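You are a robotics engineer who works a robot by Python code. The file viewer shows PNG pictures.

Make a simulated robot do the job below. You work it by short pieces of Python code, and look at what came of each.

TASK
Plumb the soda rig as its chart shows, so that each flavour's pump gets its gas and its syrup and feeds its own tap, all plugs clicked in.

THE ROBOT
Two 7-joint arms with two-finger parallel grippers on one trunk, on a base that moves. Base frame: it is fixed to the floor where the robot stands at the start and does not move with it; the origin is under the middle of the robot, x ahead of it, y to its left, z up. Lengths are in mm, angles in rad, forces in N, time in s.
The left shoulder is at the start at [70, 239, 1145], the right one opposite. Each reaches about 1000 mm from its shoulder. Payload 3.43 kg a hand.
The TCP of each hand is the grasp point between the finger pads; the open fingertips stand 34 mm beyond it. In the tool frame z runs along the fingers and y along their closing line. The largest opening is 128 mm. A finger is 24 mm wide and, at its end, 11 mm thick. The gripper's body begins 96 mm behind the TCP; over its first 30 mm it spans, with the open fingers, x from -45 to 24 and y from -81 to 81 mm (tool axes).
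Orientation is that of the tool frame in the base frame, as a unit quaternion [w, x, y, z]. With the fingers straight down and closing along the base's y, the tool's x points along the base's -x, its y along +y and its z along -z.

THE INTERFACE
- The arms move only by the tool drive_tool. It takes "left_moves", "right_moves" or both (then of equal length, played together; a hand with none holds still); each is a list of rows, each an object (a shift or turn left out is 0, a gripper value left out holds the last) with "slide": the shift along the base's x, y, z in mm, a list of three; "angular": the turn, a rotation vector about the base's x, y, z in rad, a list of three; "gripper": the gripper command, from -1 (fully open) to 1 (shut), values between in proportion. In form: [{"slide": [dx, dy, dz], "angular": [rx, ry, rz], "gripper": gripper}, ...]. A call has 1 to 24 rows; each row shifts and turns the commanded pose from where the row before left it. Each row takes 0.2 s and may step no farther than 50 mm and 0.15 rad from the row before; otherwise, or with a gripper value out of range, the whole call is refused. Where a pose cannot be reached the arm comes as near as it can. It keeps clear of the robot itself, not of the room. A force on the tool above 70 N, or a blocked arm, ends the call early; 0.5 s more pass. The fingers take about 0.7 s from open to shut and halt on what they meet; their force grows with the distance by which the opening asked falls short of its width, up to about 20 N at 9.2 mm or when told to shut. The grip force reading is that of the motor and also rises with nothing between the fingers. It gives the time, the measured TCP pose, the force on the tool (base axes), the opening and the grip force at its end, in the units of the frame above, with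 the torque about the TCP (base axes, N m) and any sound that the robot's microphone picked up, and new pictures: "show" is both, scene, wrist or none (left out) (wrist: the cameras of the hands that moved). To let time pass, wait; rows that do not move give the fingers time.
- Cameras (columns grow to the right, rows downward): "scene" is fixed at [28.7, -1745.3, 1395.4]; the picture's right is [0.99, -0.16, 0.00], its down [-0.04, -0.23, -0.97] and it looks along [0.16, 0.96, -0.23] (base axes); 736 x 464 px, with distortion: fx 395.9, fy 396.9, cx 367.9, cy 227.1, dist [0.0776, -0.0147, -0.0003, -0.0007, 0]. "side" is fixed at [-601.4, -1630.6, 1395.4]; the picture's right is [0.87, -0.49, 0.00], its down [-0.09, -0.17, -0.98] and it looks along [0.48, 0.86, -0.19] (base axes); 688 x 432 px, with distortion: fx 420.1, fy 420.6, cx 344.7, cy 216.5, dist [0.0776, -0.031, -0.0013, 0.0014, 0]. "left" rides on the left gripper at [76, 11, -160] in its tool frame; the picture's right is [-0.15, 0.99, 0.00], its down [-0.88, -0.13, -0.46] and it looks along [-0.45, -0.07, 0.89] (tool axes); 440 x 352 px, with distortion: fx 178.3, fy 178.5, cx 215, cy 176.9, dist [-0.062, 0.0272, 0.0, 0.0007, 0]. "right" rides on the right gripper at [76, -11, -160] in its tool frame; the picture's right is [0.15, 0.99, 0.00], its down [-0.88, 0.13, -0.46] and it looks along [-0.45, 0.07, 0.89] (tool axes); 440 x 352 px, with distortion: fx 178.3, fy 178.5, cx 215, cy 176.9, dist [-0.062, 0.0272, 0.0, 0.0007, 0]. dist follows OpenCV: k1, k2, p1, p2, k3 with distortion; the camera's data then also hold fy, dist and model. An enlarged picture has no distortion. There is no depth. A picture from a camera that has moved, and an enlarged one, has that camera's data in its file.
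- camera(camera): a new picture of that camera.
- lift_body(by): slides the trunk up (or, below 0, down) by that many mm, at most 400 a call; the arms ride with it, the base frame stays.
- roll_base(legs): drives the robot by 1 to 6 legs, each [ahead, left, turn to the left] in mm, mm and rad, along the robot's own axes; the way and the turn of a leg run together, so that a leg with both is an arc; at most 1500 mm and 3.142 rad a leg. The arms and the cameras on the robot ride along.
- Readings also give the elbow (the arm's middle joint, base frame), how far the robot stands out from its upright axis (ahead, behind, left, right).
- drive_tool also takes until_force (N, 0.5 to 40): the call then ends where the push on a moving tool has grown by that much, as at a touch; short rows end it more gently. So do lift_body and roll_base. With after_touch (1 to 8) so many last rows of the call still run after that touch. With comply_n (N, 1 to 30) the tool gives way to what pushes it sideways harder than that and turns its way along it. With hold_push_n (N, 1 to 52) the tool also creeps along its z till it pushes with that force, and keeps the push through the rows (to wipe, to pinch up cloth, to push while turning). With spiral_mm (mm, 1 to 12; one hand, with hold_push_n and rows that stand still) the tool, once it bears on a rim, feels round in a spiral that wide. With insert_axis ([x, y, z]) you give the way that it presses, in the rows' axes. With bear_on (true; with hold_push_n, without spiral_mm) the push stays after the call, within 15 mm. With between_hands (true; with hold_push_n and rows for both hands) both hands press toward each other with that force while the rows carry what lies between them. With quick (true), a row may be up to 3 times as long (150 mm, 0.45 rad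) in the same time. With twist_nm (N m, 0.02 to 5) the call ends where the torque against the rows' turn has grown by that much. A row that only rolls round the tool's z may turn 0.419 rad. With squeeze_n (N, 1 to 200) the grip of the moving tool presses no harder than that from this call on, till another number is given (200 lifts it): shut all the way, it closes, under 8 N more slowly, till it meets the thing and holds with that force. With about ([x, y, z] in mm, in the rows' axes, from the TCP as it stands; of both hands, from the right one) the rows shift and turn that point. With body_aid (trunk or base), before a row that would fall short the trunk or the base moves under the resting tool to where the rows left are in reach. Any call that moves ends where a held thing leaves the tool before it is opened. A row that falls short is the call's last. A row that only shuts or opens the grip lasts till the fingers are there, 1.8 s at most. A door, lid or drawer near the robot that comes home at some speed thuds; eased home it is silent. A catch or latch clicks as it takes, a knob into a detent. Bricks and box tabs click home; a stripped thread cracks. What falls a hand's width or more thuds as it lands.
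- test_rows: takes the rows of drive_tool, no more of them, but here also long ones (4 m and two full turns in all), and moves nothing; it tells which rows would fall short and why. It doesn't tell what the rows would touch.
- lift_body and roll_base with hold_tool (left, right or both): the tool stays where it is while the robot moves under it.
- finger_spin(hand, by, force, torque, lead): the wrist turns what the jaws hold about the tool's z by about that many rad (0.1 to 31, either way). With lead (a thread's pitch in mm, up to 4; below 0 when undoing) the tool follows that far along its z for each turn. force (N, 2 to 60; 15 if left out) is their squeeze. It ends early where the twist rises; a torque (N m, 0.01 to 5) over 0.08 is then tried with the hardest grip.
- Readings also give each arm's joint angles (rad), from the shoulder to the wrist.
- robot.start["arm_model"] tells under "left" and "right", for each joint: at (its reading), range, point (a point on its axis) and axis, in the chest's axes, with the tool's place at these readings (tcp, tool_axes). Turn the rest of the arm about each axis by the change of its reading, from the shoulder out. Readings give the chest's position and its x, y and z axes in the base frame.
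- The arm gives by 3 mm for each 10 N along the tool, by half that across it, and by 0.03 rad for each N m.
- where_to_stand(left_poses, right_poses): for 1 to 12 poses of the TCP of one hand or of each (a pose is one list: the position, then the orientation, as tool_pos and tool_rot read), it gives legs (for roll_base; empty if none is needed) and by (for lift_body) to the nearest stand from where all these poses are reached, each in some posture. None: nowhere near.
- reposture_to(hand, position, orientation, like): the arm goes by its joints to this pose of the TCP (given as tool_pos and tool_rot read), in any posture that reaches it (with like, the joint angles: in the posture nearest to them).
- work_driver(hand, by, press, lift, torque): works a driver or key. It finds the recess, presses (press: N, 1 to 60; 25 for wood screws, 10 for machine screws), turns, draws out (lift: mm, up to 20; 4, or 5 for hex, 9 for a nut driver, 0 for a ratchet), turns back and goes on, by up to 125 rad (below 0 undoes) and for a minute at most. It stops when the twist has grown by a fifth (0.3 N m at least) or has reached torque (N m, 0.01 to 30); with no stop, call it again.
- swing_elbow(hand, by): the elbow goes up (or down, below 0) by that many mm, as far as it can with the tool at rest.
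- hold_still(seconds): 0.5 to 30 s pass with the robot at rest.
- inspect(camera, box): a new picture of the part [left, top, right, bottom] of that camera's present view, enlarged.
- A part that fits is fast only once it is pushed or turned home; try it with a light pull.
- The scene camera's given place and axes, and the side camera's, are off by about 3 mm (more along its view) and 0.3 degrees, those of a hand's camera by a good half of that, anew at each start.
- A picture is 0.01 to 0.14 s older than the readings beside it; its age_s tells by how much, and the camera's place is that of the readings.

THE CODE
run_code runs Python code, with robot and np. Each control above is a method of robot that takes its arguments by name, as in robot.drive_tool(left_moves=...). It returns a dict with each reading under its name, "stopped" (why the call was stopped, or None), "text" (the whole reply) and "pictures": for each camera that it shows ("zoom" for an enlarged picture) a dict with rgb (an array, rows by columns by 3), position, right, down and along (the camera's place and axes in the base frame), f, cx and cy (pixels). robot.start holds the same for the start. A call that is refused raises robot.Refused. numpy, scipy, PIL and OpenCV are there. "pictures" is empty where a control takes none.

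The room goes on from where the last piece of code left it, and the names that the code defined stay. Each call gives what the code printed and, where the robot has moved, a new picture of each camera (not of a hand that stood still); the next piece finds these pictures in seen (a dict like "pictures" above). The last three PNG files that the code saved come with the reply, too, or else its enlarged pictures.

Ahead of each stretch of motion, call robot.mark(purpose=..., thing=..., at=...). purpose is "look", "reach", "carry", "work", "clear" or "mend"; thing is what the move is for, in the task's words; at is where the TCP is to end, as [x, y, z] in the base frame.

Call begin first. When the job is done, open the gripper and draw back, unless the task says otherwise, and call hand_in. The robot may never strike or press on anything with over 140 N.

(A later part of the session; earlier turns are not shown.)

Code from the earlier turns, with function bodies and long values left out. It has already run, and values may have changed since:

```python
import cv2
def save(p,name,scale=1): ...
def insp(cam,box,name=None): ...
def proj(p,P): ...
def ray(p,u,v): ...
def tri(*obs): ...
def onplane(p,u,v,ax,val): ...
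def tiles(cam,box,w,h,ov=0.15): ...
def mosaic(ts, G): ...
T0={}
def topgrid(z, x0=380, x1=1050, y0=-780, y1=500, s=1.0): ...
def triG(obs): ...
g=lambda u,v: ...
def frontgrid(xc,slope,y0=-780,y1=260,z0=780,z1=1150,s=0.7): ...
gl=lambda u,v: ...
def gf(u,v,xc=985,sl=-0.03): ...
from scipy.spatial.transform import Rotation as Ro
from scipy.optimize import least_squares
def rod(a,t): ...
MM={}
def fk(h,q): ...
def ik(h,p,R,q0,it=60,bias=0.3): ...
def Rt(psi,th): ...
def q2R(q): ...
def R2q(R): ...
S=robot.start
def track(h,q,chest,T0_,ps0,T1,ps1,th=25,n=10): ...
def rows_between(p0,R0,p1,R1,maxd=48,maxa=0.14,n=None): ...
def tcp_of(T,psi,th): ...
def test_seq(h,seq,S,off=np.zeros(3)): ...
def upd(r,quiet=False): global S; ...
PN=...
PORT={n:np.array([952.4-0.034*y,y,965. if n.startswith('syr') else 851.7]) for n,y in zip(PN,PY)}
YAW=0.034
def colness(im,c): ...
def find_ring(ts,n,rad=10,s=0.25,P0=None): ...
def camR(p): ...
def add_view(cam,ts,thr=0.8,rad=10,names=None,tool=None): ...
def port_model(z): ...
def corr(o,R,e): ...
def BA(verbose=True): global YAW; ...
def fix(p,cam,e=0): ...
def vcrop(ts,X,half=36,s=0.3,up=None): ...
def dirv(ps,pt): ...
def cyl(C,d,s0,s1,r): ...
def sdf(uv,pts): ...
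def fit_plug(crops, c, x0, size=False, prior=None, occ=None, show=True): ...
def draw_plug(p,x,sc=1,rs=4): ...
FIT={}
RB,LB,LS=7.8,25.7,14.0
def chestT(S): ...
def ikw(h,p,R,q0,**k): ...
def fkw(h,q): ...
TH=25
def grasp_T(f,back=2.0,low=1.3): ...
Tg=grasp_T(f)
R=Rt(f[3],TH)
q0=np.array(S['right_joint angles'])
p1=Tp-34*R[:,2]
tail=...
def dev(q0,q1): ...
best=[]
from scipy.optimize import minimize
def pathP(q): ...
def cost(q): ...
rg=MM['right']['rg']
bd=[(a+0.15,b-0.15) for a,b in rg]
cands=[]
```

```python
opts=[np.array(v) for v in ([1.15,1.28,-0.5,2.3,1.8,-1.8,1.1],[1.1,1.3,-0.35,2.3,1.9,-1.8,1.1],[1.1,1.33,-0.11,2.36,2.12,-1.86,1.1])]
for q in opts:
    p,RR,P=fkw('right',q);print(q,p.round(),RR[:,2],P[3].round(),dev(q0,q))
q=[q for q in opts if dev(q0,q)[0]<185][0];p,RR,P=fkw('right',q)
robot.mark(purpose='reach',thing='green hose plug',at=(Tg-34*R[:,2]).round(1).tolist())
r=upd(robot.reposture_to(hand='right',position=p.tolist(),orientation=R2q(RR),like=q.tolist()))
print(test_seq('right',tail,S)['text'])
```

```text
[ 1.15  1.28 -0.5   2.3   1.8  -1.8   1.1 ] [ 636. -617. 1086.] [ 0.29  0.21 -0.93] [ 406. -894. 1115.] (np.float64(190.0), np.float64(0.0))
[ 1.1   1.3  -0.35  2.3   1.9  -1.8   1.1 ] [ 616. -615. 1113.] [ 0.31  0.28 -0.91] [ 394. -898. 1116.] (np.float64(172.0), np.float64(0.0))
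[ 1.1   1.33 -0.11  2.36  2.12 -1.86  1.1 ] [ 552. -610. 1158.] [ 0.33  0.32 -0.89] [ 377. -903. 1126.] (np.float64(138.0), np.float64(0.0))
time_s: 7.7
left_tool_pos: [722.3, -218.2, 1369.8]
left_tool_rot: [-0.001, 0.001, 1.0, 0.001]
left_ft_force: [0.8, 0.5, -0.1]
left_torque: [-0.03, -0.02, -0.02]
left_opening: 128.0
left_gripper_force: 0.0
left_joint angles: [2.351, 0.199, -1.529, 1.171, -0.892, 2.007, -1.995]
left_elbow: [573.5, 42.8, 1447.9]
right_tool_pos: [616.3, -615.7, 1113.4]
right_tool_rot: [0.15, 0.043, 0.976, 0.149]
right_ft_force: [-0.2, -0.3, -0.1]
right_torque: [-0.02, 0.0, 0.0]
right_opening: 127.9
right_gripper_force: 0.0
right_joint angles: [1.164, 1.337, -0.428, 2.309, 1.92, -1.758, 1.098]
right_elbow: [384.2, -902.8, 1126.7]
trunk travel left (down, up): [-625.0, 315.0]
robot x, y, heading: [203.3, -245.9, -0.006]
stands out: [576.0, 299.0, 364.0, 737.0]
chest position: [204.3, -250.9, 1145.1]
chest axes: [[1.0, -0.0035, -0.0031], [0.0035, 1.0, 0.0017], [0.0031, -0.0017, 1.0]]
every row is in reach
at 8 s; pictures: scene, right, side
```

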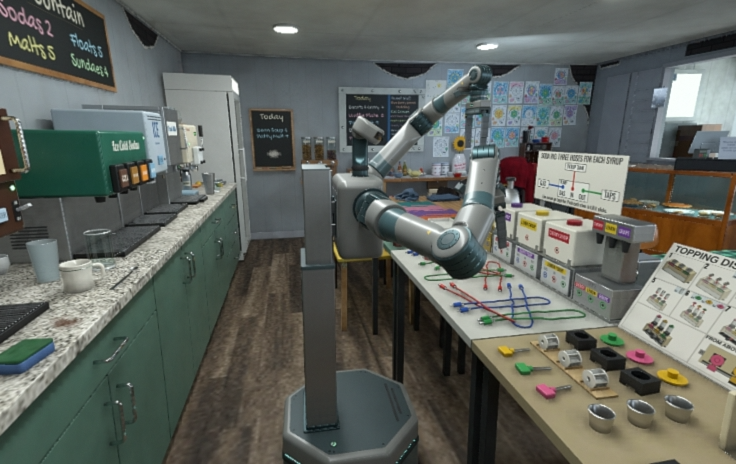

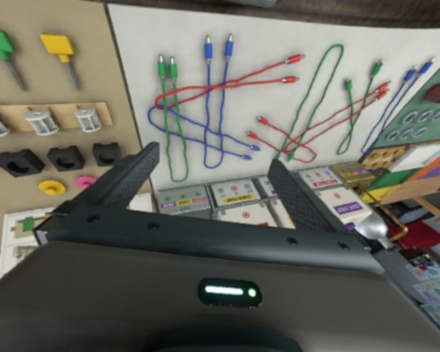

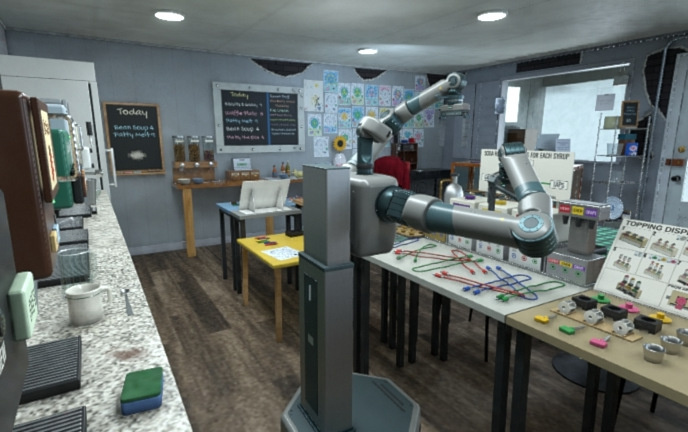

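```python
from scipy.interpolate import PchipInterpolator, BSpline
RY=Ro.from_euler('y',np.pi).as_matrix()
def Rof(ps,th,ph=0): return Ro.from_euler('ZYX',[ps,-th,ph],degrees=True).as_matrix()@RY
PSI={'left':0.,'right':0.}
def cur(h):
    R=q2R(S[h+'_tool_rot']);ps,mt,ph=Ro.from_matrix(R@RY.T).as_euler('ZYX',degrees=True)
    ps=ps+360*round((PSI[h]-ps)/360)
    return np.r_[np.array(S[h+'_tool_pos'])+34*R[:,2],ps,-mt,ph]
def pose_of(w):
    R=Rof(*w[3:6]);return w[:3]-34*R[:,2],R
def gcmd(op): return float(np.clip(1-2*op/128,-1,1))
def curve(h,wps,start=None):
    W=np.array([cur(h) if start is None else start]+[np.r_[w,np.zeros(6-len(w))] for w in wps],float)
    k=min(2,len(W)-1);n=len(W)
    t=np.r_[np.zeros(k),np.linspace(0,1,n-k+1),np.ones(k)]
    C=BSpline(t,W,k)(np.linspace(0,1,401))   # corners are rounded, ends are met
    PR=[pose_of(w) for w in C]
    dl=np.array([np.linalg.norm(b[0]-a[0]) for a,b in zip(PR,PR[1:])]);da=np.array([np.arccos(np.clip((np.trace(b[1]@a[1].T)-1)/2,-1,1)) for a,b in zip(PR,PR[1:])])
    return C,dl,da
def plan(h,wps,v=45,w=0.14,n=None,grip=None,start=None,ease=(1,2)):
    C,dl,da=curve(h,wps,start)
    s=np.r_[0,np.cumsum(np.maximum(dl/v,da/w)+1e-9)];tot=s[-1]
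    def prof(n):
        sp=np.ones(n)
        for i in range(min(ease[0],n)): sp[i]=min(sp[i],(i+1)/(ease[0]+1))
        for i in range(min(ease[1],n)): sp[n-1-i]=min(sp[n-1-i],(i+1)/(ease[1]+1))
        return sp
    m=1
    while prof(m).sum()<tot: m+=1
    if n is not None: m=max(m,n)
    u=np.r_[0,np.cumsum(prof(m))];u=u/u[-1]*tot
    Wp=np.array([np.interp(u,s,C[:,j]) for j in range(6)]).T
    PR=[pose_of(x) for x in Wp];rows=[]
    for i,(a,b) in enumerate(zip(PR,PR[1:])):
        rows.append(dict(slide=(b[0]-a[0]).round(3).tolist(),angular=Ro.from_matrix(b[1]@a[1].T).as_rotvec().round(5).tolist()))
    if grip is not None: rows[min(len(rows)-1,int(grip[1]*len(rows)))]['gripper']=gcmd(grip[0])
    plan.end=Wp[-1];plan.W=Wp;PEND[h]=Wp[-1][3]
    return rows
PEND=dict(PSI)
def brief(hs):
    out='t=%.1f stop=%s'%(S['time_s'],S['stopped'])
    for h in hs:
        out+='\n %s T%s F%s tq%s op %.1f gf %.1f q%s elb%s'%(h,cur(h),S[h+'_ft_force'],S[h+'_torque'],S[h+'_opening'],S[h+'_gripper_force'],np.round(S[h+'_joint angles'],2),np.round(S[h+'_elbow']))
    return out
KNOWN=('time_s','left_','right_','trunk travel','robot x','stands out','chest ')
def extra(r): return [l for l in r['text'].split('\n') if not l.startswith(KNOWN) or 'mean' in l]
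def go(left=None,right=None,test=True,**kw):
    mv={h:list(m) for h,m in (('left',left),('right',right)) if m}
    n=max(len(m) for m in mv.values())
    for m in mv.values(): m+=[{'slide':[0,0,0]}]*(n-len(m))
    nch=int(np.ceil(n/24));cuts=np.linspace(0,n,nch+1).round().astype(int)
    for a,b in zip(cuts,cuts[1:]):
        args={h+'_moves':m[a:b] for h,m in mv.items()}
        if test:
            t=robot.test_rows(**args)['text']
            if 'every row is in reach' not in t: print('TEST:',t);raise RuntimeError('short')
        r=upd(robot.drive_tool(**args,**kw),quiet=True)
        for h,m in mv.items(): PSI[h]+=np.degrees(sum(x.get('angular',[0,0,0])[2] for x in m[a:b]));PSI[h]=cur(h)[3]
        if extra(r): print(extra(r))
        if r['stopped']: break
    print(brief(mv));return r
def at_of(w): return pose_of(np.r_[w,np.zeros(6-len(w))])[0].round(1).tolist()
T2=tiles('right',[160,165,330,225],73,58);add_view('right',T2,rad=8);BA()
f=FIT['G2b'];Tg=grasp_T(f);R=Rt(f[3],TH)
rows=plan('right',[[*(Tg-130*R[:,2]),f[3],TH],[*(Tg-35*R[:,2]),f[3],TH]],grip=(38,0.4))
print(len(rows))
robot.mark(purpose='reach',thing='green hose plug',at=at_of([*Tg,f[3],TH]))
r=go(right=rows);print(plan.end)
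```

```text
right {'Cgas': 0.89, 'Cin': 0.93, 'Cout': 0.93, 'Gout': 0.91, 'Lgas': 0.95, 'Lin': 0.94, 'Lout': 0.95, 'tapC': 0.96, 'tapL': 0.96, 'tapG': 0.95, 'syrC': 0.94}
rms 0.25 rig [959.08   0.03 849.72 964.7 ]
scene [-0.6  -0.73  2.05] [0.22 4.56 4.23]
side [ 0.09 -0.93  0.78] [-2.09  1.45 -0.35]
left [0.36 0.11 0.95] [-2.01 -0.87 -1.3 ]
right [-0.95 -1.27  0.26] [ 0.52  2.98 -2.49]
[('left', [0.0, 0.1, -0.1], [-0.9, -0.3, 0.2]), ('left', [0.0, -0.1, 0.1], [0.5, 0.2, -0.4]), ('right', [-0.0, -0.1, -0.3], [0.3, -0.2, -0.1]), ('right', [-0.1, 0.0, 0.3], [-0.2, 0.5, -0.2])]
13
["right joints allow a turn about the tool's z of: [1.92, -4.887]"]
t=11.5 stop=None
 right T[ 866.6  -264.78  839.88   -4.69   24.96   -0.02] F[-0.3, 0.5, 0.8] tq[-0.02, 0.03, -0.01] op 37.8 gf 0.0 q[ 1.37  0.3  -1.47  1.79  0.95 -1.63  1.52] elb[ 679. -587. 1064.]
[ 866.49 -265.07  839.24   -4.74   25.      0.  ]
at 11 s; pictures: scene, right, side, 108_zoom.png, 109_zoom.png, 110_zoom.png
```

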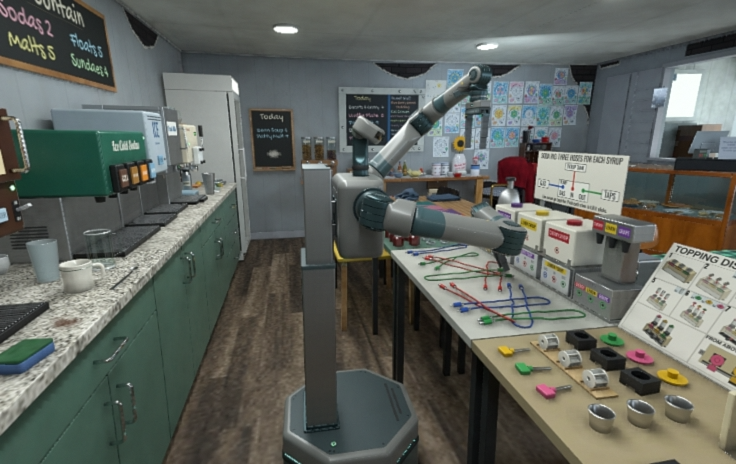

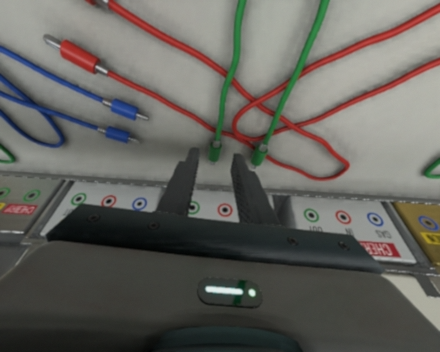

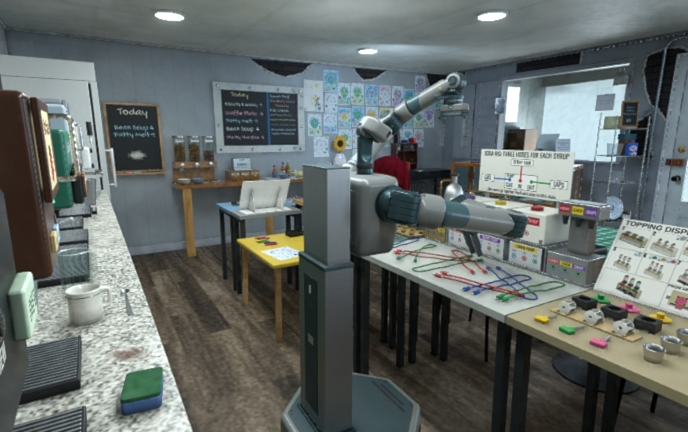

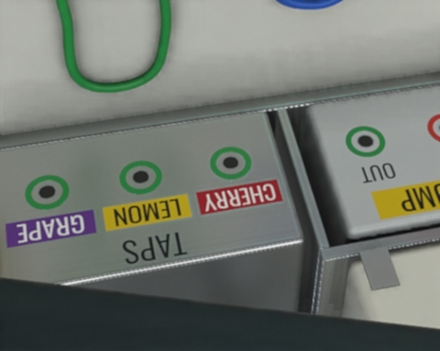

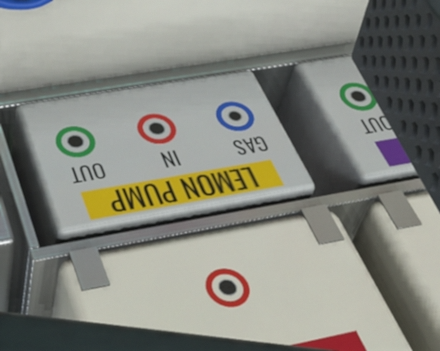

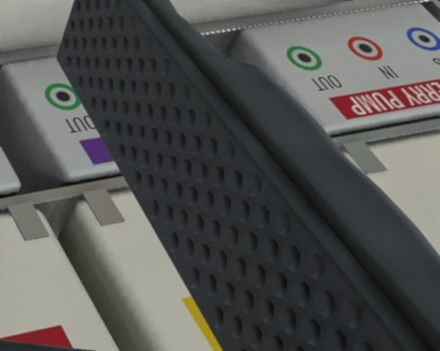

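```python
T3=tiles('right',[70,180,400,238],73,58);add_view('right',T3,rad=6);BA()
def fingers(h,op=None,w=None):
    p,R=(np.array(S[h+'_tool_pos']),q2R(S[h+'_tool_rot'])) if w is None else pose_of(w)
    op=S[h+'_opening'] if op is None else op
    return [np.array([[x,s*(op/2+y),z] for x in (-12,12) for y in (0,11) for z in (34,-60)])@R.T+p for s in (-1,1)]
def draw_fingers(im,p,h,sc=1,op=None,w=None):
    for B in fingers(h,op,w):
        uv=(proj(p,B)+.5)*sc-.5
        for i in range(8):
            for b in (1,2,4):
                if not i&b: cv2.line(im,tuple((uv[i]*16).round().astype(int).tolist()),tuple((uv[i|b]*16).round().astype(int).tolist()),(0,255,255),1,cv2.LINE_AA,4)
    return im
z=fix(insp('right',[180,128,253,186]),'right')
cr=[vcrop([z],FIT['G2b'][:3],half=30,s=0.25)]+[vcrop([fix(p,'scene') for p in T0['scene']],FIT['G2b'][:3],up=[0,0,1]),vcrop([fix(p,'side') for p in T0['side']],FIT['G2b'][:3],up=[0,0,1])]
f2,e=fit_plug(cr,'g',FIT['G2b'][:5]);print(f2,e,FIT['G2b'])
save(draw_fingers(draw_plug(z,f2,2),z,'right',2),'a.png')
```

```text
right {'Cgas': 0.99, 'Cin': 0.99, 'Cout': 0.99, 'Gin': 0.98, 'Gout': 0.7, 'Lgas': 0.98, 'Lin': 0.86, 'Lout': 0.96}
rms 0.25 rig [959.9    0.03 849.15 964.25]
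scene [-0.61 -0.33  0.68] [0.27 4.58 4.23]
side [ 0.03 -0.64 -0.79] [-2.07  1.41 -0.3 ]
left [0.61 0.25 0.81] [-2.24 -0.69 -1.22]
right [-1.33 -1.45  0.19] [ 0.12  2.9  -2.38]
[('left', [0.1, 0.1, -0.1], [-0.8, -0.2, 0.2]), ('left', [-0.0, -0.1, 0.1], [0.4, 0.1, -0.4]), ('right', [0.0, -0.1, -0.3], [0.2, 0.0, -0.1]), ('right', [-0.0, 0.0, 0.5], [-0.2, 0.6, -0.3]), ('right', [-0.1, -0.1, -0.1], [0.1, -0.2, 0.1])]
[ 882.93 -265.94  807.87   -4.37   -3.89    7.8    25.7 ] 0.15974280199753688 [ 883.22 -266.46  808.69   -4.74   -3.56    7.8    25.7 ]
at 11 s; pictures: a.png
```

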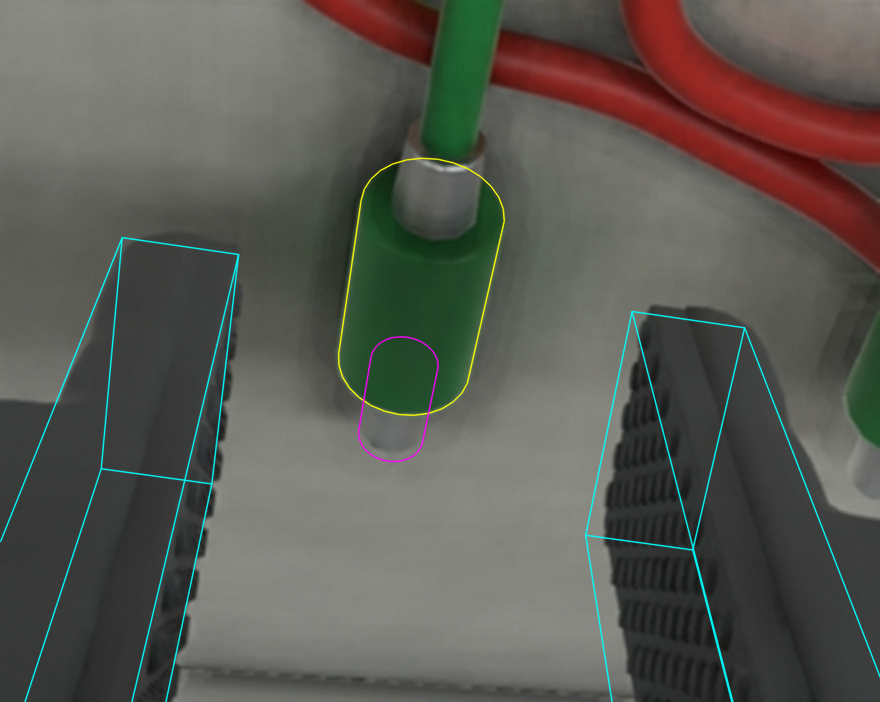

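```python
def grab(h,f,th=TH,back=2.0,low=1.3,dy=0.0):
    Tg=grasp_T(f,back,low);ps=f[3]+360*round((PSI[h]-f[3])/360);Tg=Tg+dy*Rt(ps,0)[:,1]
    rows=plan(h,[[*Tg,ps,th]],v=18,ease=(0,1))+[{'slide':[0,0,0]},{'gripper':1.0}]
    r=go(**{h:rows});print('aim',Tg)
    return r
r=grab('right',f2,dy=-0.5)
z=fix(insp('right',[180,140,253,198]),'right')
save(draw_fingers(draw_plug(z,f2,2),z,'right',2),'a.png')
```

```text
['left_mean force: [-0.01, -0.01, 0.17]', 'right_mean force: [-0.09, 0.11, -0.07]', "right joints allow a turn about the tool's z of: [2.443, -4.887]"]
t=12.9 stop=None
 right T[ 880.04 -266.23  806.74   -4.2    25.21   -0.12] F[-0.5, -0.7, 0.0] tq[0.0, 0.02, 0.0] op 14.6 gf 20.1 q[ 1.33  0.3  -1.49  1.73  0.9  -1.57  1.48] elb[ 678. -584. 1046.]
aim [ 880.9  -266.29  806.71]
at 13 s; pictures: scene, right, side, a.png
```

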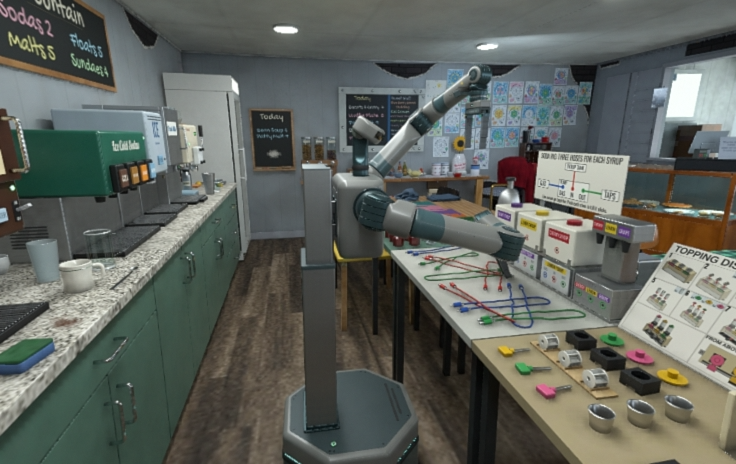

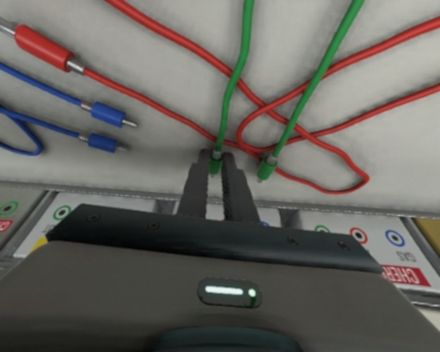

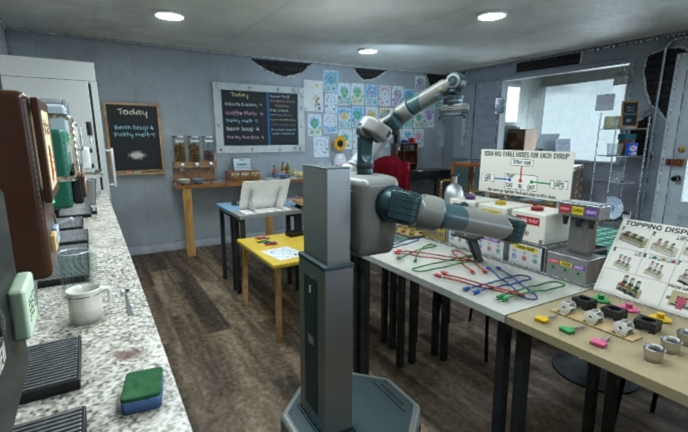

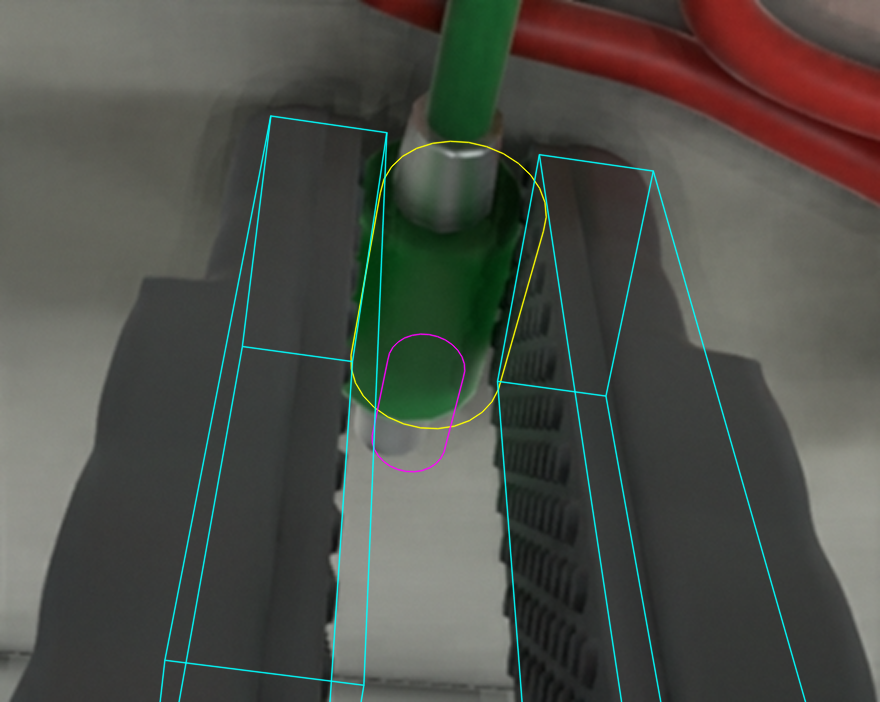

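```python
def rig_axes(): return np.array([np.cos(YAW),np.sin(YAW),0]),np.array([-np.sin(YAW),np.cos(YAW),0])
def pre_T(n,gap=12,back=2.0,low=1.3):
    a,b=rig_axes();return PORT[n]-a*(gap+LS+LB/2+back)-np.array([0,0,low])
YD=np.degrees(YAW);a_,b_=rig_axes()
Tp=pre_T('tapG');T0_=cur('right')[:3]
rr=plan('right',[[T0_[0]-5,T0_[1]-10,930,-4,26],[860,-520,960,-4,28],[*(Tp-a_*45+[0,0,20]),YD,28.5],[*Tp,YD,28.5]],v=42)
lr=[{'slide':[0,0,0]}]*4+plan('left',[[780,-170,1120,0,15],[815,-200,930,-4,25]],v=42,grip=(38,0.3))
print(len(rr),len(lr))
robot.mark(purpose='carry',thing='green hose plug to the GRAPE tap',at=at_of([*Tp,YD,28.5]))
r=go(right=rr,left=lr)
```

```text
15 16
["left joints allow a turn about the tool's z of: [1.571, -4.887]", "right joints allow a turn about the tool's z of: [2.443, -3.665]"]
t=17.3 stop=None
 left T[ 814.52 -200.08  931.07   -3.91   24.95    0.16] F[-0.4, 0.3, -0.3] tq[-0.01, 0.0, 0.0] op 38.1 gf 0.2 q[ 2.    0.38 -2.01  2.04 -1.79  1.16 -1.49] elb[ 650.  120. 1304.]
 right T[ 941.37 -671.1   845.15    1.74   28.6    -0.32] F[-0.1, 0.0, -0.5] tq[-0.01, -0.01, -0.03] op 14.6 gf 20.1 q[ 1.31  1.02 -1.35  1.66  1.14 -1.17  0.64] elb[ 513. -839. 1086.]
at 18 s; pictures: scene, right, left, side
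```

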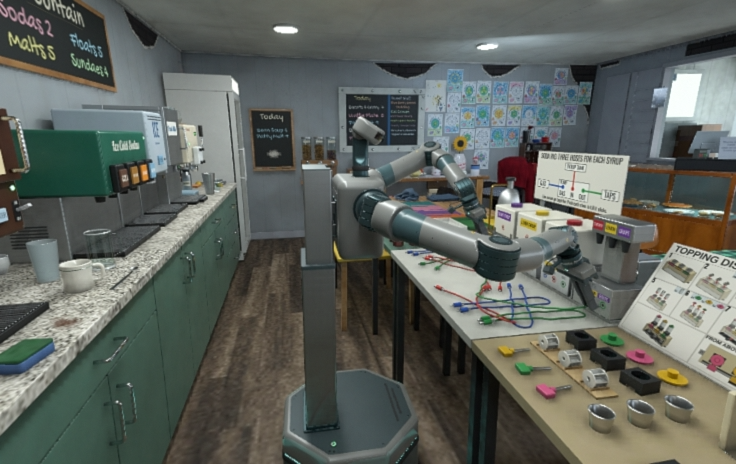

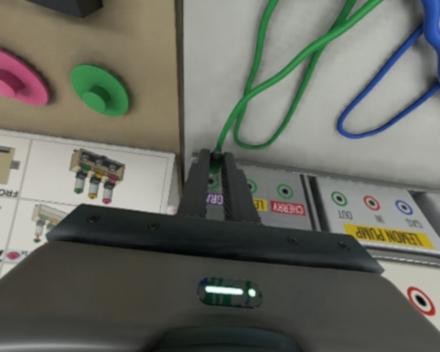

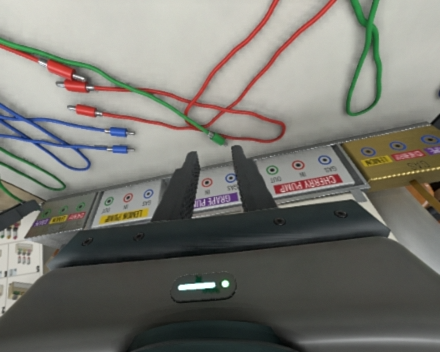

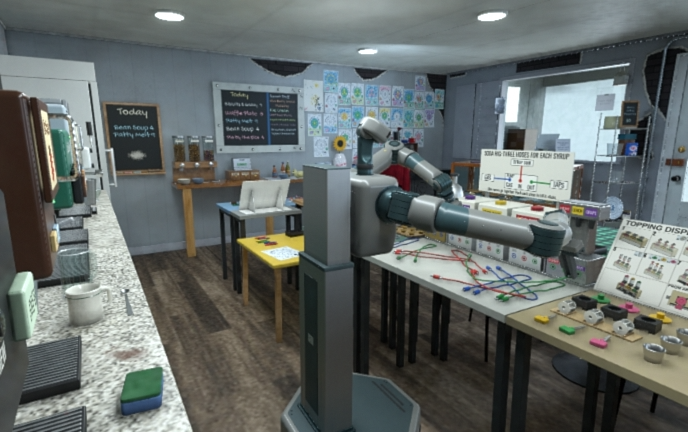

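```python
def rawproj(cam,X):
    # pixel of X in the camera's plain picture
    D={'scene':(395.9,396.9,367.9,227.1,[0.0776,-0.0147,-0.0003,-0.0007,0]),'side':(420.1,420.6,344.7,216.5,[0.0776,-0.031,-0.0013,0.0014,0]),'left':(178.3,178.5,215,176.9,[-0.062,0.0272,0,0.0007,0]),'right':(178.3,178.5,215,176.9,[-0.062,0.0272,0,0.0007,0])}[cam]
    o,R=campose(cam);Xc=(np.atleast_2d(X)-o)@R
    uv,_=cv2.projectPoints(Xc,np.zeros(3),np.zeros(3),np.array([[D[0],0,D[2]],[0,D[1],D[3]],[0,0,1.]]),np.array(D[4],float));return uv.reshape(-1,2)
def ortho(M): U,_,Vt=np.linalg.svd(np.array(M,float));return U@Vt
MOUNT={'left':(np.array([76,11,-160.]),ortho(np.c_[[-0.146,0.989,0],[-0.88,-0.13,-0.456],[-0.451,-0.0665,0.89]])),'right':(np.array([76,-11,-160.]),ortho(np.c_[[0.146,0.989,0],[-0.88,0.13,-0.456],[-0.451,0.0665,0.89]]))}
def campose(cam):
    if cam in MOUNT:
        R=q2R(S[cam+'_tool_rot']);return np.array(S[cam+'_tool_pos'])+R@MOUNT[cam][0],R@MOUNT[cam][1]
    p=T0[cam][0];return p['position'],camR(p)
SZ={'scene':(736,464,122,77),'side':(688,432,114,72),'left':(440,352,73,58),'right':(440,352,73,58)}
def look(cam,X,k=1.0):
    W,H,w,h=SZ[cam];w=int(w*k);h=int(h*k);u,v=rawproj(cam,X)[0]
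    x=int(np.clip(u-w/2,0,W-w));y=int(np.clip(v-h/2,0,H-h));return insp(cam,[x,y,x+w,y+h])
Tn=cur('right')[:3]
zw=[insp('right',[180,140,253,198]),insp('right',[240,160,313,218]),insp('right',[315,170,388,228]),insp('right',[367,180,440,238])]
zs=fix(look('scene',Tn),'scene');zd=fix(look('side',Tn),'side')
c1=vcrop([zs],Tn+a_*20,half=45,s=0.2,up=[0,0,1]);c2=vcrop([zd],Tn+a_*20,half=45,s=0.2,up=[0,0,1])
save(np.hstack([c1['rgb'],c2['rgb']]),'a.png');save(zw[0],'b.png',2)
```

```text
at 18 s; pictures: a.png, b.png
```

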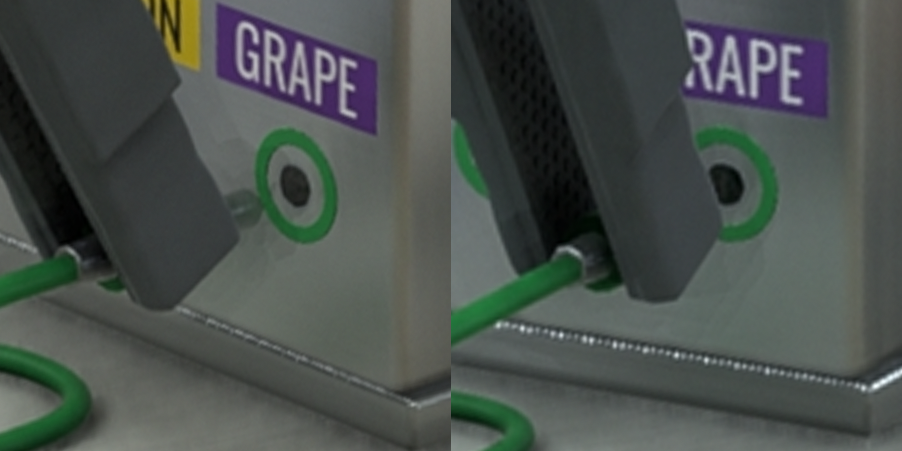

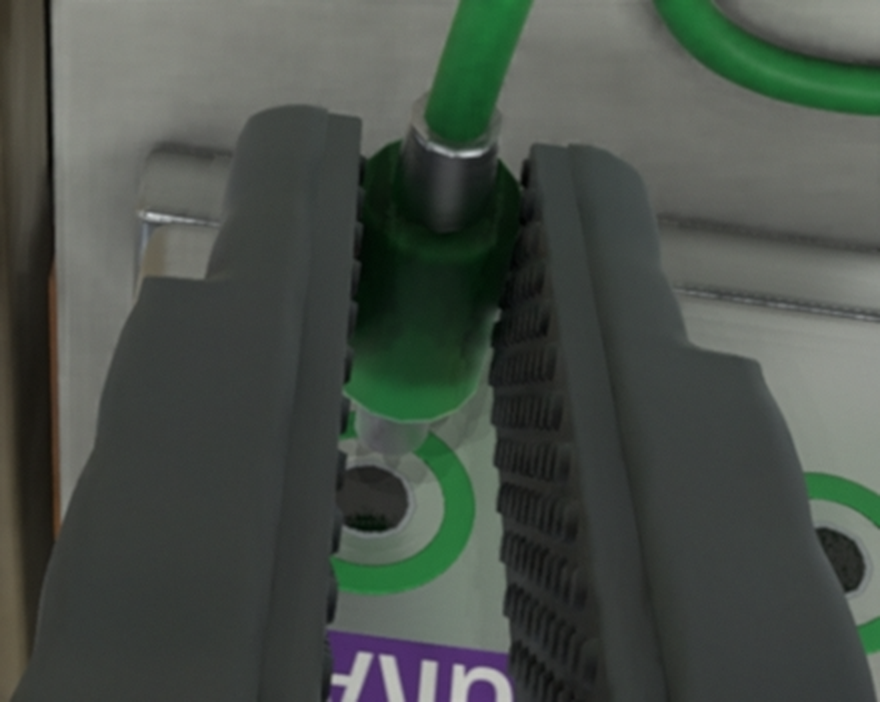

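```python
def resect(h,ts,thr=0.85,names=None,verbose=True):
    tf=[fix(p,h) for p in ts];o0,R0=tf[0]['position'],camR(tf[0]);obs={}
    for n in (names or PN):
        vis=False
        for p in tf:
            if (PORT[n]-o0)@p['along']>0:
                u,v=proj(p,PORT[n]);vis|=(0<u<440 and 0<v<351)
        if not vis: continue
        X,c,im=find_ring(tf,n,5)
        if c>thr: d=R0.T@(X-o0);obs[n]=d
    def res(e):
        o,R=corr(o0,R0,e);r=[e/np.array([.7]*3+[.0015]*3)]
        for n,d in obs.items():
            X=R.T@(PORT[n]-o);r.append((X[:2]/X[2]-d[:2]/d[2])*X[2]/0.15)
        return np.concatenate(r)
    s=least_squares(res,np.zeros(6),x_scale=np.array([1]*3+[.002]*3),loss='soft_l1')
    if verbose: print('resect',list(obs),s.x[:3],s.x[3:]*1000,'rms',np.sqrt(np.mean(s.fun[6:]**2)).round(2) if obs else None)
    return s.x
e=resect('right',zw);zf=fix(zw[0],'right',e)
# in-hand fit, wrist only, height held by a weak prior
C0_=Tn+a_*2.9+np.array([0,0,1.2])
cw=vcrop([zf],C0_,half=25,s=0.2)
Rr=q2R(S['right_tool_rot']);occ=[B+Rr[:,1]*(-0.6) for B in fingers('right',15.5)]
f,er=fit_plug([cw],'g',[*C0_,YD,0],prior=[0,0,30,5,0],occ=[occ]);print(f,er)
tip=f[:3]+dirv(f[3],f[4])*(LB/2+LS);print('tip-port (rig axes)',np.c_[a_,b_,[0,0,1]].T@(tip-PORT['tapG']))
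im=np.hstack([draw_plug(c1,f),draw_plug(c2,f)])
for p,ox in ((c1,0),(c2,451)):
    u,v=proj(p,PORT['tapG']);cv2.drawMarker(im,(int(u+ox+.5),int(v+.5)),(255,255,255),cv2.MARKER_CROSS,8)
im2=draw_plug(zf,f,2);u,v=proj(zf,PORT['tapG'])*2;cv2.drawMarker(im2,(int(u+1),int(v+1)),(255,255,255),cv2.MARKER_CROSS,12)
save(np.hstack([im,im2[100:551,250:600]]),'a.png',1.2)
```

```text
resect ['Lgas', 'Lin', 'Lout', 'tapC'] [0.28 0.31 0.  ] [-0.31  0.21  0.15] rms 0.13
[ 943.62 -669.19  846.35    6.18   47.69    7.8    25.7 ] 0.47431215327142723
tip-port (rig axes) [-18.21   4.05  17.05]
at 18 s; pictures: a.png
```

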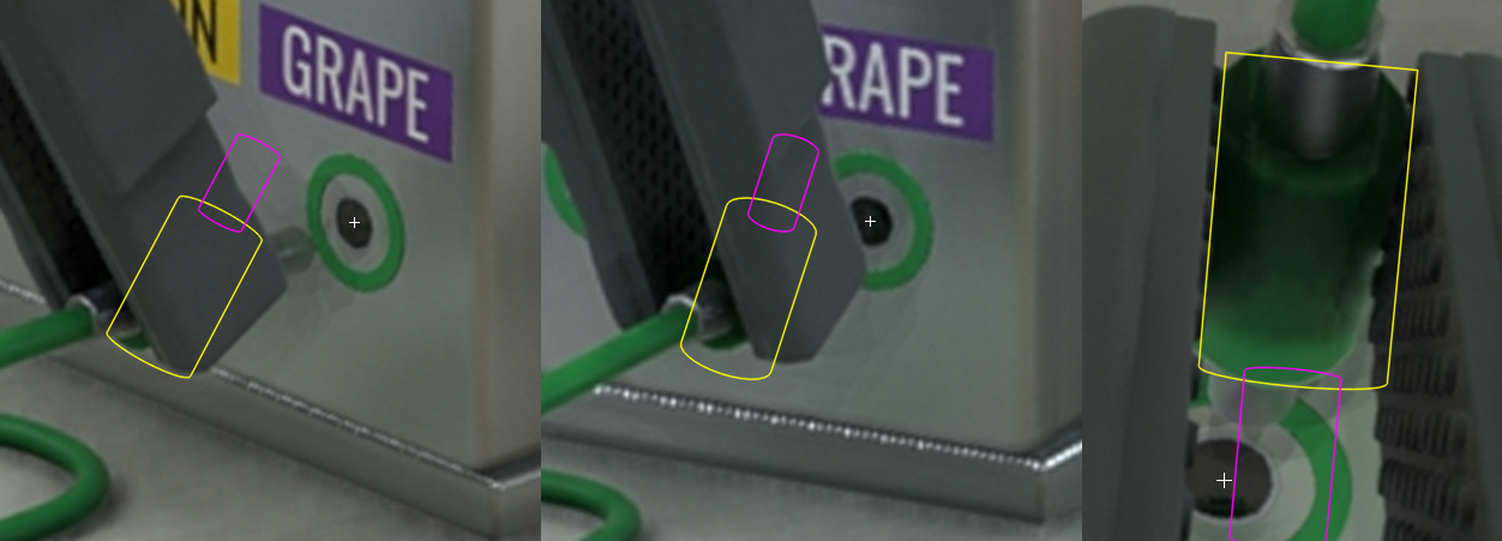

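```python
def RA(): 
    a,b=rig_axes();return np.c_[a,b,[0,0,1]]
tip,e1=tri((zf,391/2,436/2),(c1,256,208));fer,e2=tri((zf,456/2,119/2),(c1,77,263),(c2,130,265))
print(RA().T@(tip-PORT['tapG']),e1,RA().T@(fer-PORT['tapG']),e2,np.linalg.norm(tip-fer))
d=(tip-fer)/np.linalg.norm(tip-fer);f=np.r_[tip-d*(LS+LB/2),np.degrees(np.arctan2(d[1],d[0])),np.degrees(np.arcsin(d[2]))];print(f)
Rc=camR(zf);print('in cam',Rc.T@(f[:3]-zf['position']),Rc.T@d)
print('at pick',camR(z).T@(f2[:3]-z['position']),camR(z).T@dirv(*f2[3:5]))
im=np.hstack([draw_plug(c1,f),draw_plug(c2,f)])
im2=draw_plug(zf,f,2);u,v=proj(zf,PORT['tapG'])*2;cv2.drawMarker(im2,(int(u+1),int(v+1)),(255,255,255),cv2.MARKER_CROSS,12)
save(np.hstack([im,im2[80:531,250:600]]),'a.png',1.2)
```

```text
[-9.41  1.35 -2.69] [0.22, 0.22] [-58.58   0.47  -2.02] [1.36, 0.58, 1.04] 49.18065410916447
[ 943.65 -670.96  846.83    2.73   -0.78]
in cam [ -0.3  -15.99 209.57] [-0.11  0.55  0.83]
at pick [  2.09 -15.42 209.17] [-0.13  0.55  0.83]
at 18 s; pictures: a.png
```

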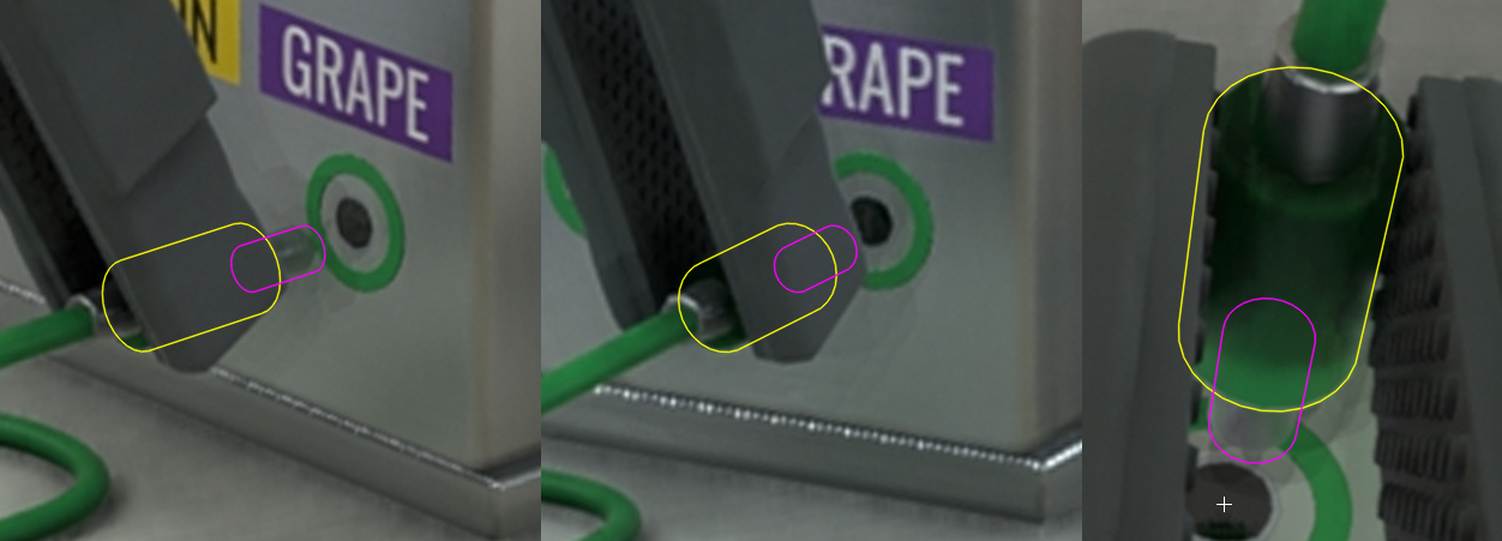

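```python
def push_rows(h,tip,d,n,step=2.0,extra_=3.0,fixang=True):
    A=RA();rel=A.T@(tip-PORT[n]);a=A[:,0]
    rv=np.cross(d,a) if fixang else np.zeros(3)
    p=np.array(S[h+'_tool_pos']);Rv=Ro.from_rotvec(rv).as_matrix()
    first=max(0,-rel[0]-5)
    tip1=PORT[n]+a*(rel[0]+first);p1=tip1+Rv@(p-tip)
    rows=[dict(slide=((p1-p)/2).tolist(),angular=(rv/2).tolist()) for i in range(2)]
    L=-rel[0]-first+LS+extra_;m=int(np.ceil(L/step))
    return rows+[dict(slide=(a*L/m).tolist()) for i in range(m)]
Tb=cur('right').copy();tipb=tip.copy()
robot.mark(purpose='work',thing='green plug into the GRAPE tap port',at=(np.array(S['right_tool_pos'])+PORT['tapG']+a_*LS-tip).round(1).tolist())
r=go(right=push_rows('right',tip,d,'tapG'),until_force=15)
print(r['text'].split('\n')[0:2]);print('moved',RA().T@(cur('right')[:3]-Tb[:3]))
zw2=insp('right',[180,140,253,198]);zs=fix(look('scene',Tn),'scene');c1=vcrop([zs],Tn+a_*20,half=45,s=0.2,up=[0,0,1])
save(np.hstack([c1['rgb'],cv2.resize(zw2['rgb'],None,fx=2,fy=2,interpolation=cv2.INTER_CUBIC)[80:531,250:600]]),'a.png',1.2)
```

```text
["right joints allow a turn about the tool's z of: [2.443, -3.665]"]
t=20.4 stop=None
 right T[ 960.36 -669.9   848.39    0.98   28.38   -0.13] F[-14.6, -0.3, -0.1] tq[0.04, 0.32, 0.02] op 14.5 gf 20.2 q[ 1.32  0.98 -1.34  1.57  1.15 -1.18  0.61] elb[ 530. -826. 1086.]
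['time_s: 20.4', 'left_tool_pos: [799.3, -199.6, 962.9]']
moved [19.01  0.63  3.24]
at 20 s; pictures: scene, right, side, a.png
```

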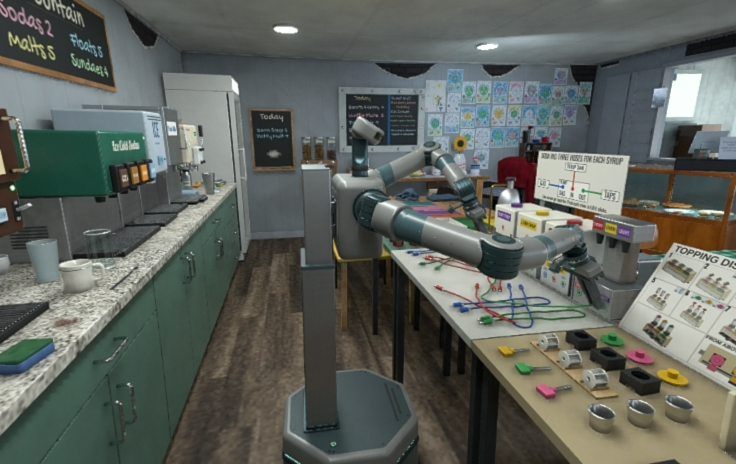

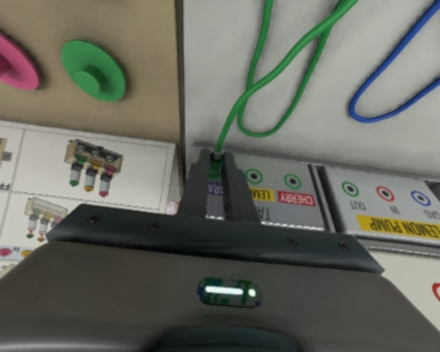

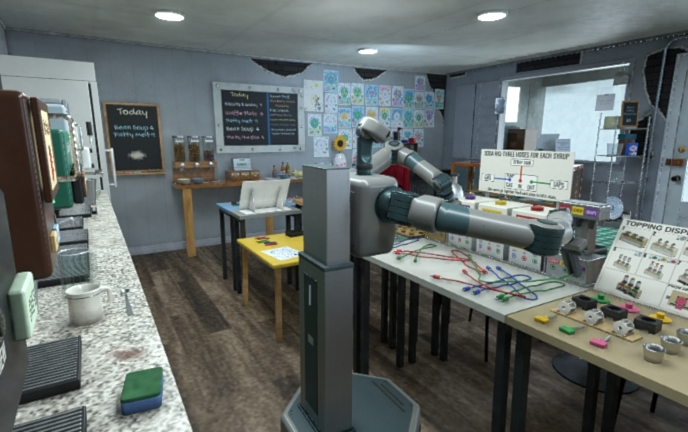

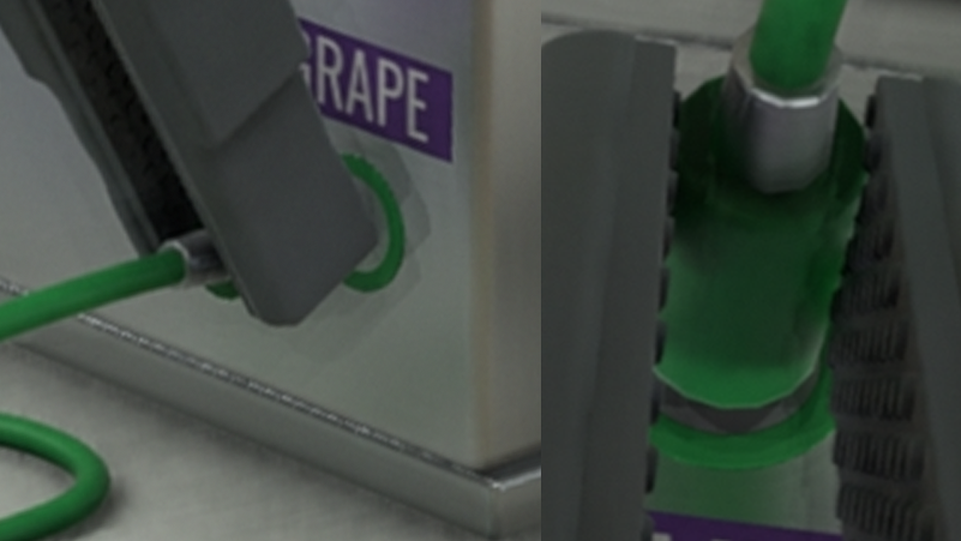

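```python
r=go(right=[dict(slide=(a_*1.0).tolist()) for i in range(6)],until_force=12)
print('moved',RA().T@(cur('right')[:3]-Tb[:3]))
zw2=insp('right',[180,140,253,198]);zs=fix(look('scene',Tn),'scene');c1=vcrop([zs],Tn+a_*20,half=45,s=0.2,up=[0,0,1])
save(np.hstack([c1['rgb'],cv2.resize(zw2['rgb'],None,fx=2,fy=2,interpolation=cv2.INTER_CUBIC)[80:531,250:600]]),'a.png',1.2)
print(r['text'])
```

```text
["right joints allow a turn about the tool's z of: [2.443, -3.665]", 'heard: snap']
t=22.0 stop=None
 right T[ 965.93 -671.6   848.62    1.2    28.13   -0.06] F[-18.6, 1.9, -1.5] tq[0.11, 0.54, 0.13] op 14.5 gf 20.2 q[ 1.32  0.96 -1.34  1.54  1.16 -1.18  0.59] elb[ 531. -824. 1088.]
moved [24.53 -1.24  3.47]
time_s: 22.0
left_tool_pos: [799.5, -199.3, 963.0]
left_tool_rot: [0.217, 0.033, 0.976, -0.005]
left_ft_force: [0.7, 0.0, -0.3]
left_torque: [0.0, 0.02, 0.02]
left_opening: 38.1
left_gripper_force: 0.1
left_joint angles: [2.002, 0.377, -2.007, 2.037, -1.789, 1.161, -1.494]
left_elbow: [650.1, 117.9, 1302.9]
right_tool_pos: [949.9, -671.9, 878.6]
right_tool_rot: [0.243, -0.01, 0.97, 0.002]
right_ft_force: [-18.6, 1.9, -1.5]
right_torque: [0.11, 0.54, 0.13]
right_opening: 14.5
right_gripper_force: 20.2
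right_joint angles: [1.325, 0.963, -1.34, 1.543, 1.164, -1.178, 0.586]
right_elbow: [531.0, -823.8, 1087.5]
right joints allow a turn about the tool's z of: [2.443, -3.665]
trunk travel left (down, up): [-625.0, 315.0]
robot x, y, heading: [203.2, -245.8, -0.006]
stands out: [777.0, 299.0, 444.0, 652.0]
chest position: [204.4, -249.3, 1143.6]
chest axes: [[1.0, -0.0037, -0.0023], [0.0037, 1.0, 0.0011], [0.0023, -0.0011, 1.0]]
heard: snap
at 22 s; pictures: scene, right, side, a.png
```

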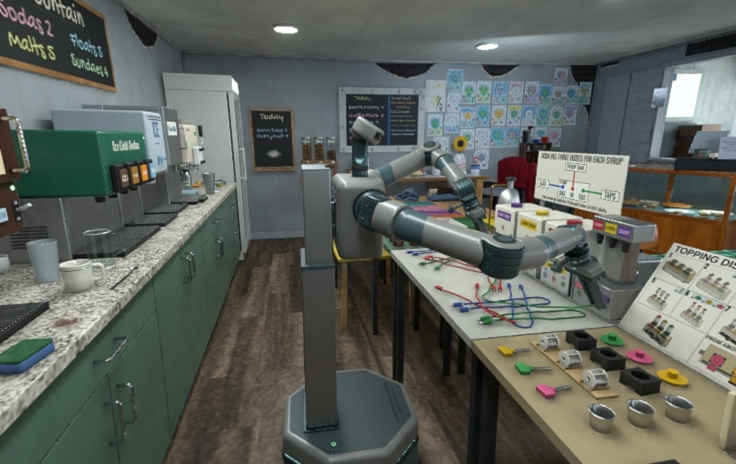

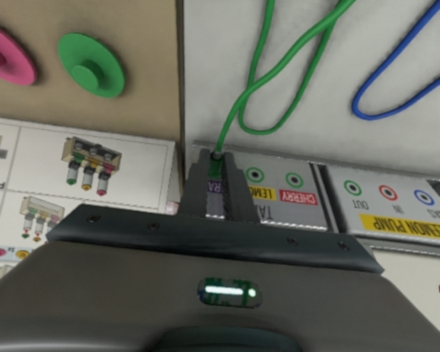

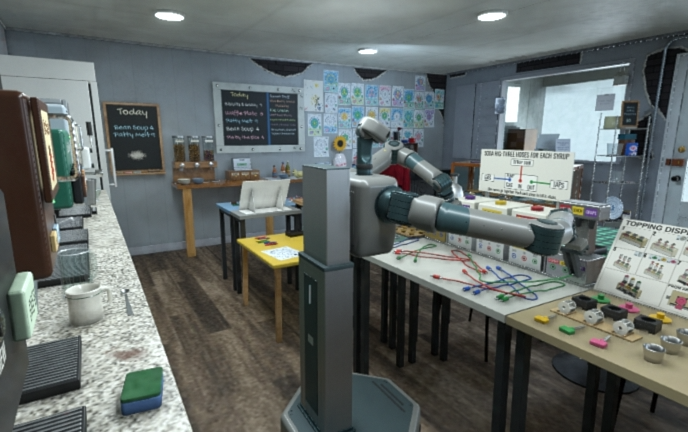

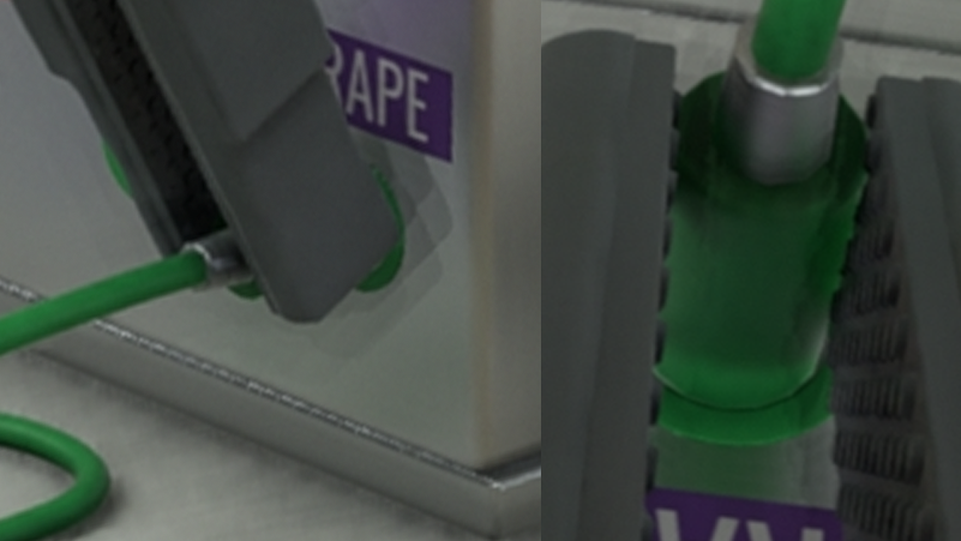

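```python
Ts=cur('right').copy()
r=go(right=[dict(slide=(-a_*3.5).tolist()) for i in range(3)]+[{'slide':[0,0,0]}]*2)
print('moved',RA().T@(cur('right')[:3]-Ts[:3]))
zw2=insp('right',[180,140,253,198])
TL=tiles('left',[0,0,440,200],146,116)
G=topgrid(806,x0=560,x1=1000,y0=-760,y1=200,s=0.8)
save(cv2.resize(zw2['rgb'],None,fx=2,fy=2,interpolation=cv2.INTER_CUBIC)[80:531,250:600],'a.png')
save(mosaic([fix(p,'left') for p in TL],G),'b.png')
save(insp('side',[400,240,580,320]),'c.png',1.6)
```

```text
['left_mean force: [0.54, -0.01, 0.03]', 'right_mean force: [5.65, 0.31, -3.32]', "right joints allow a turn about the tool's z of: [2.443, -3.665]"]
t=23.0 stop=None
 right T[ 965.15 -671.58  847.26    1.11   29.32   -0.17] F[7.2, 0.5, -3.2] tq[-0.02, -0.06, -0.01] op 14.5 gf 19.9 q[ 1.31  0.98 -1.34  1.58  1.13 -1.16  0.62] elb[ 526. -830. 1084.]
moved [-0.78  0.05 -1.36]
at 23 s; pictures: scene, side, a.png, b.png, c.png
```

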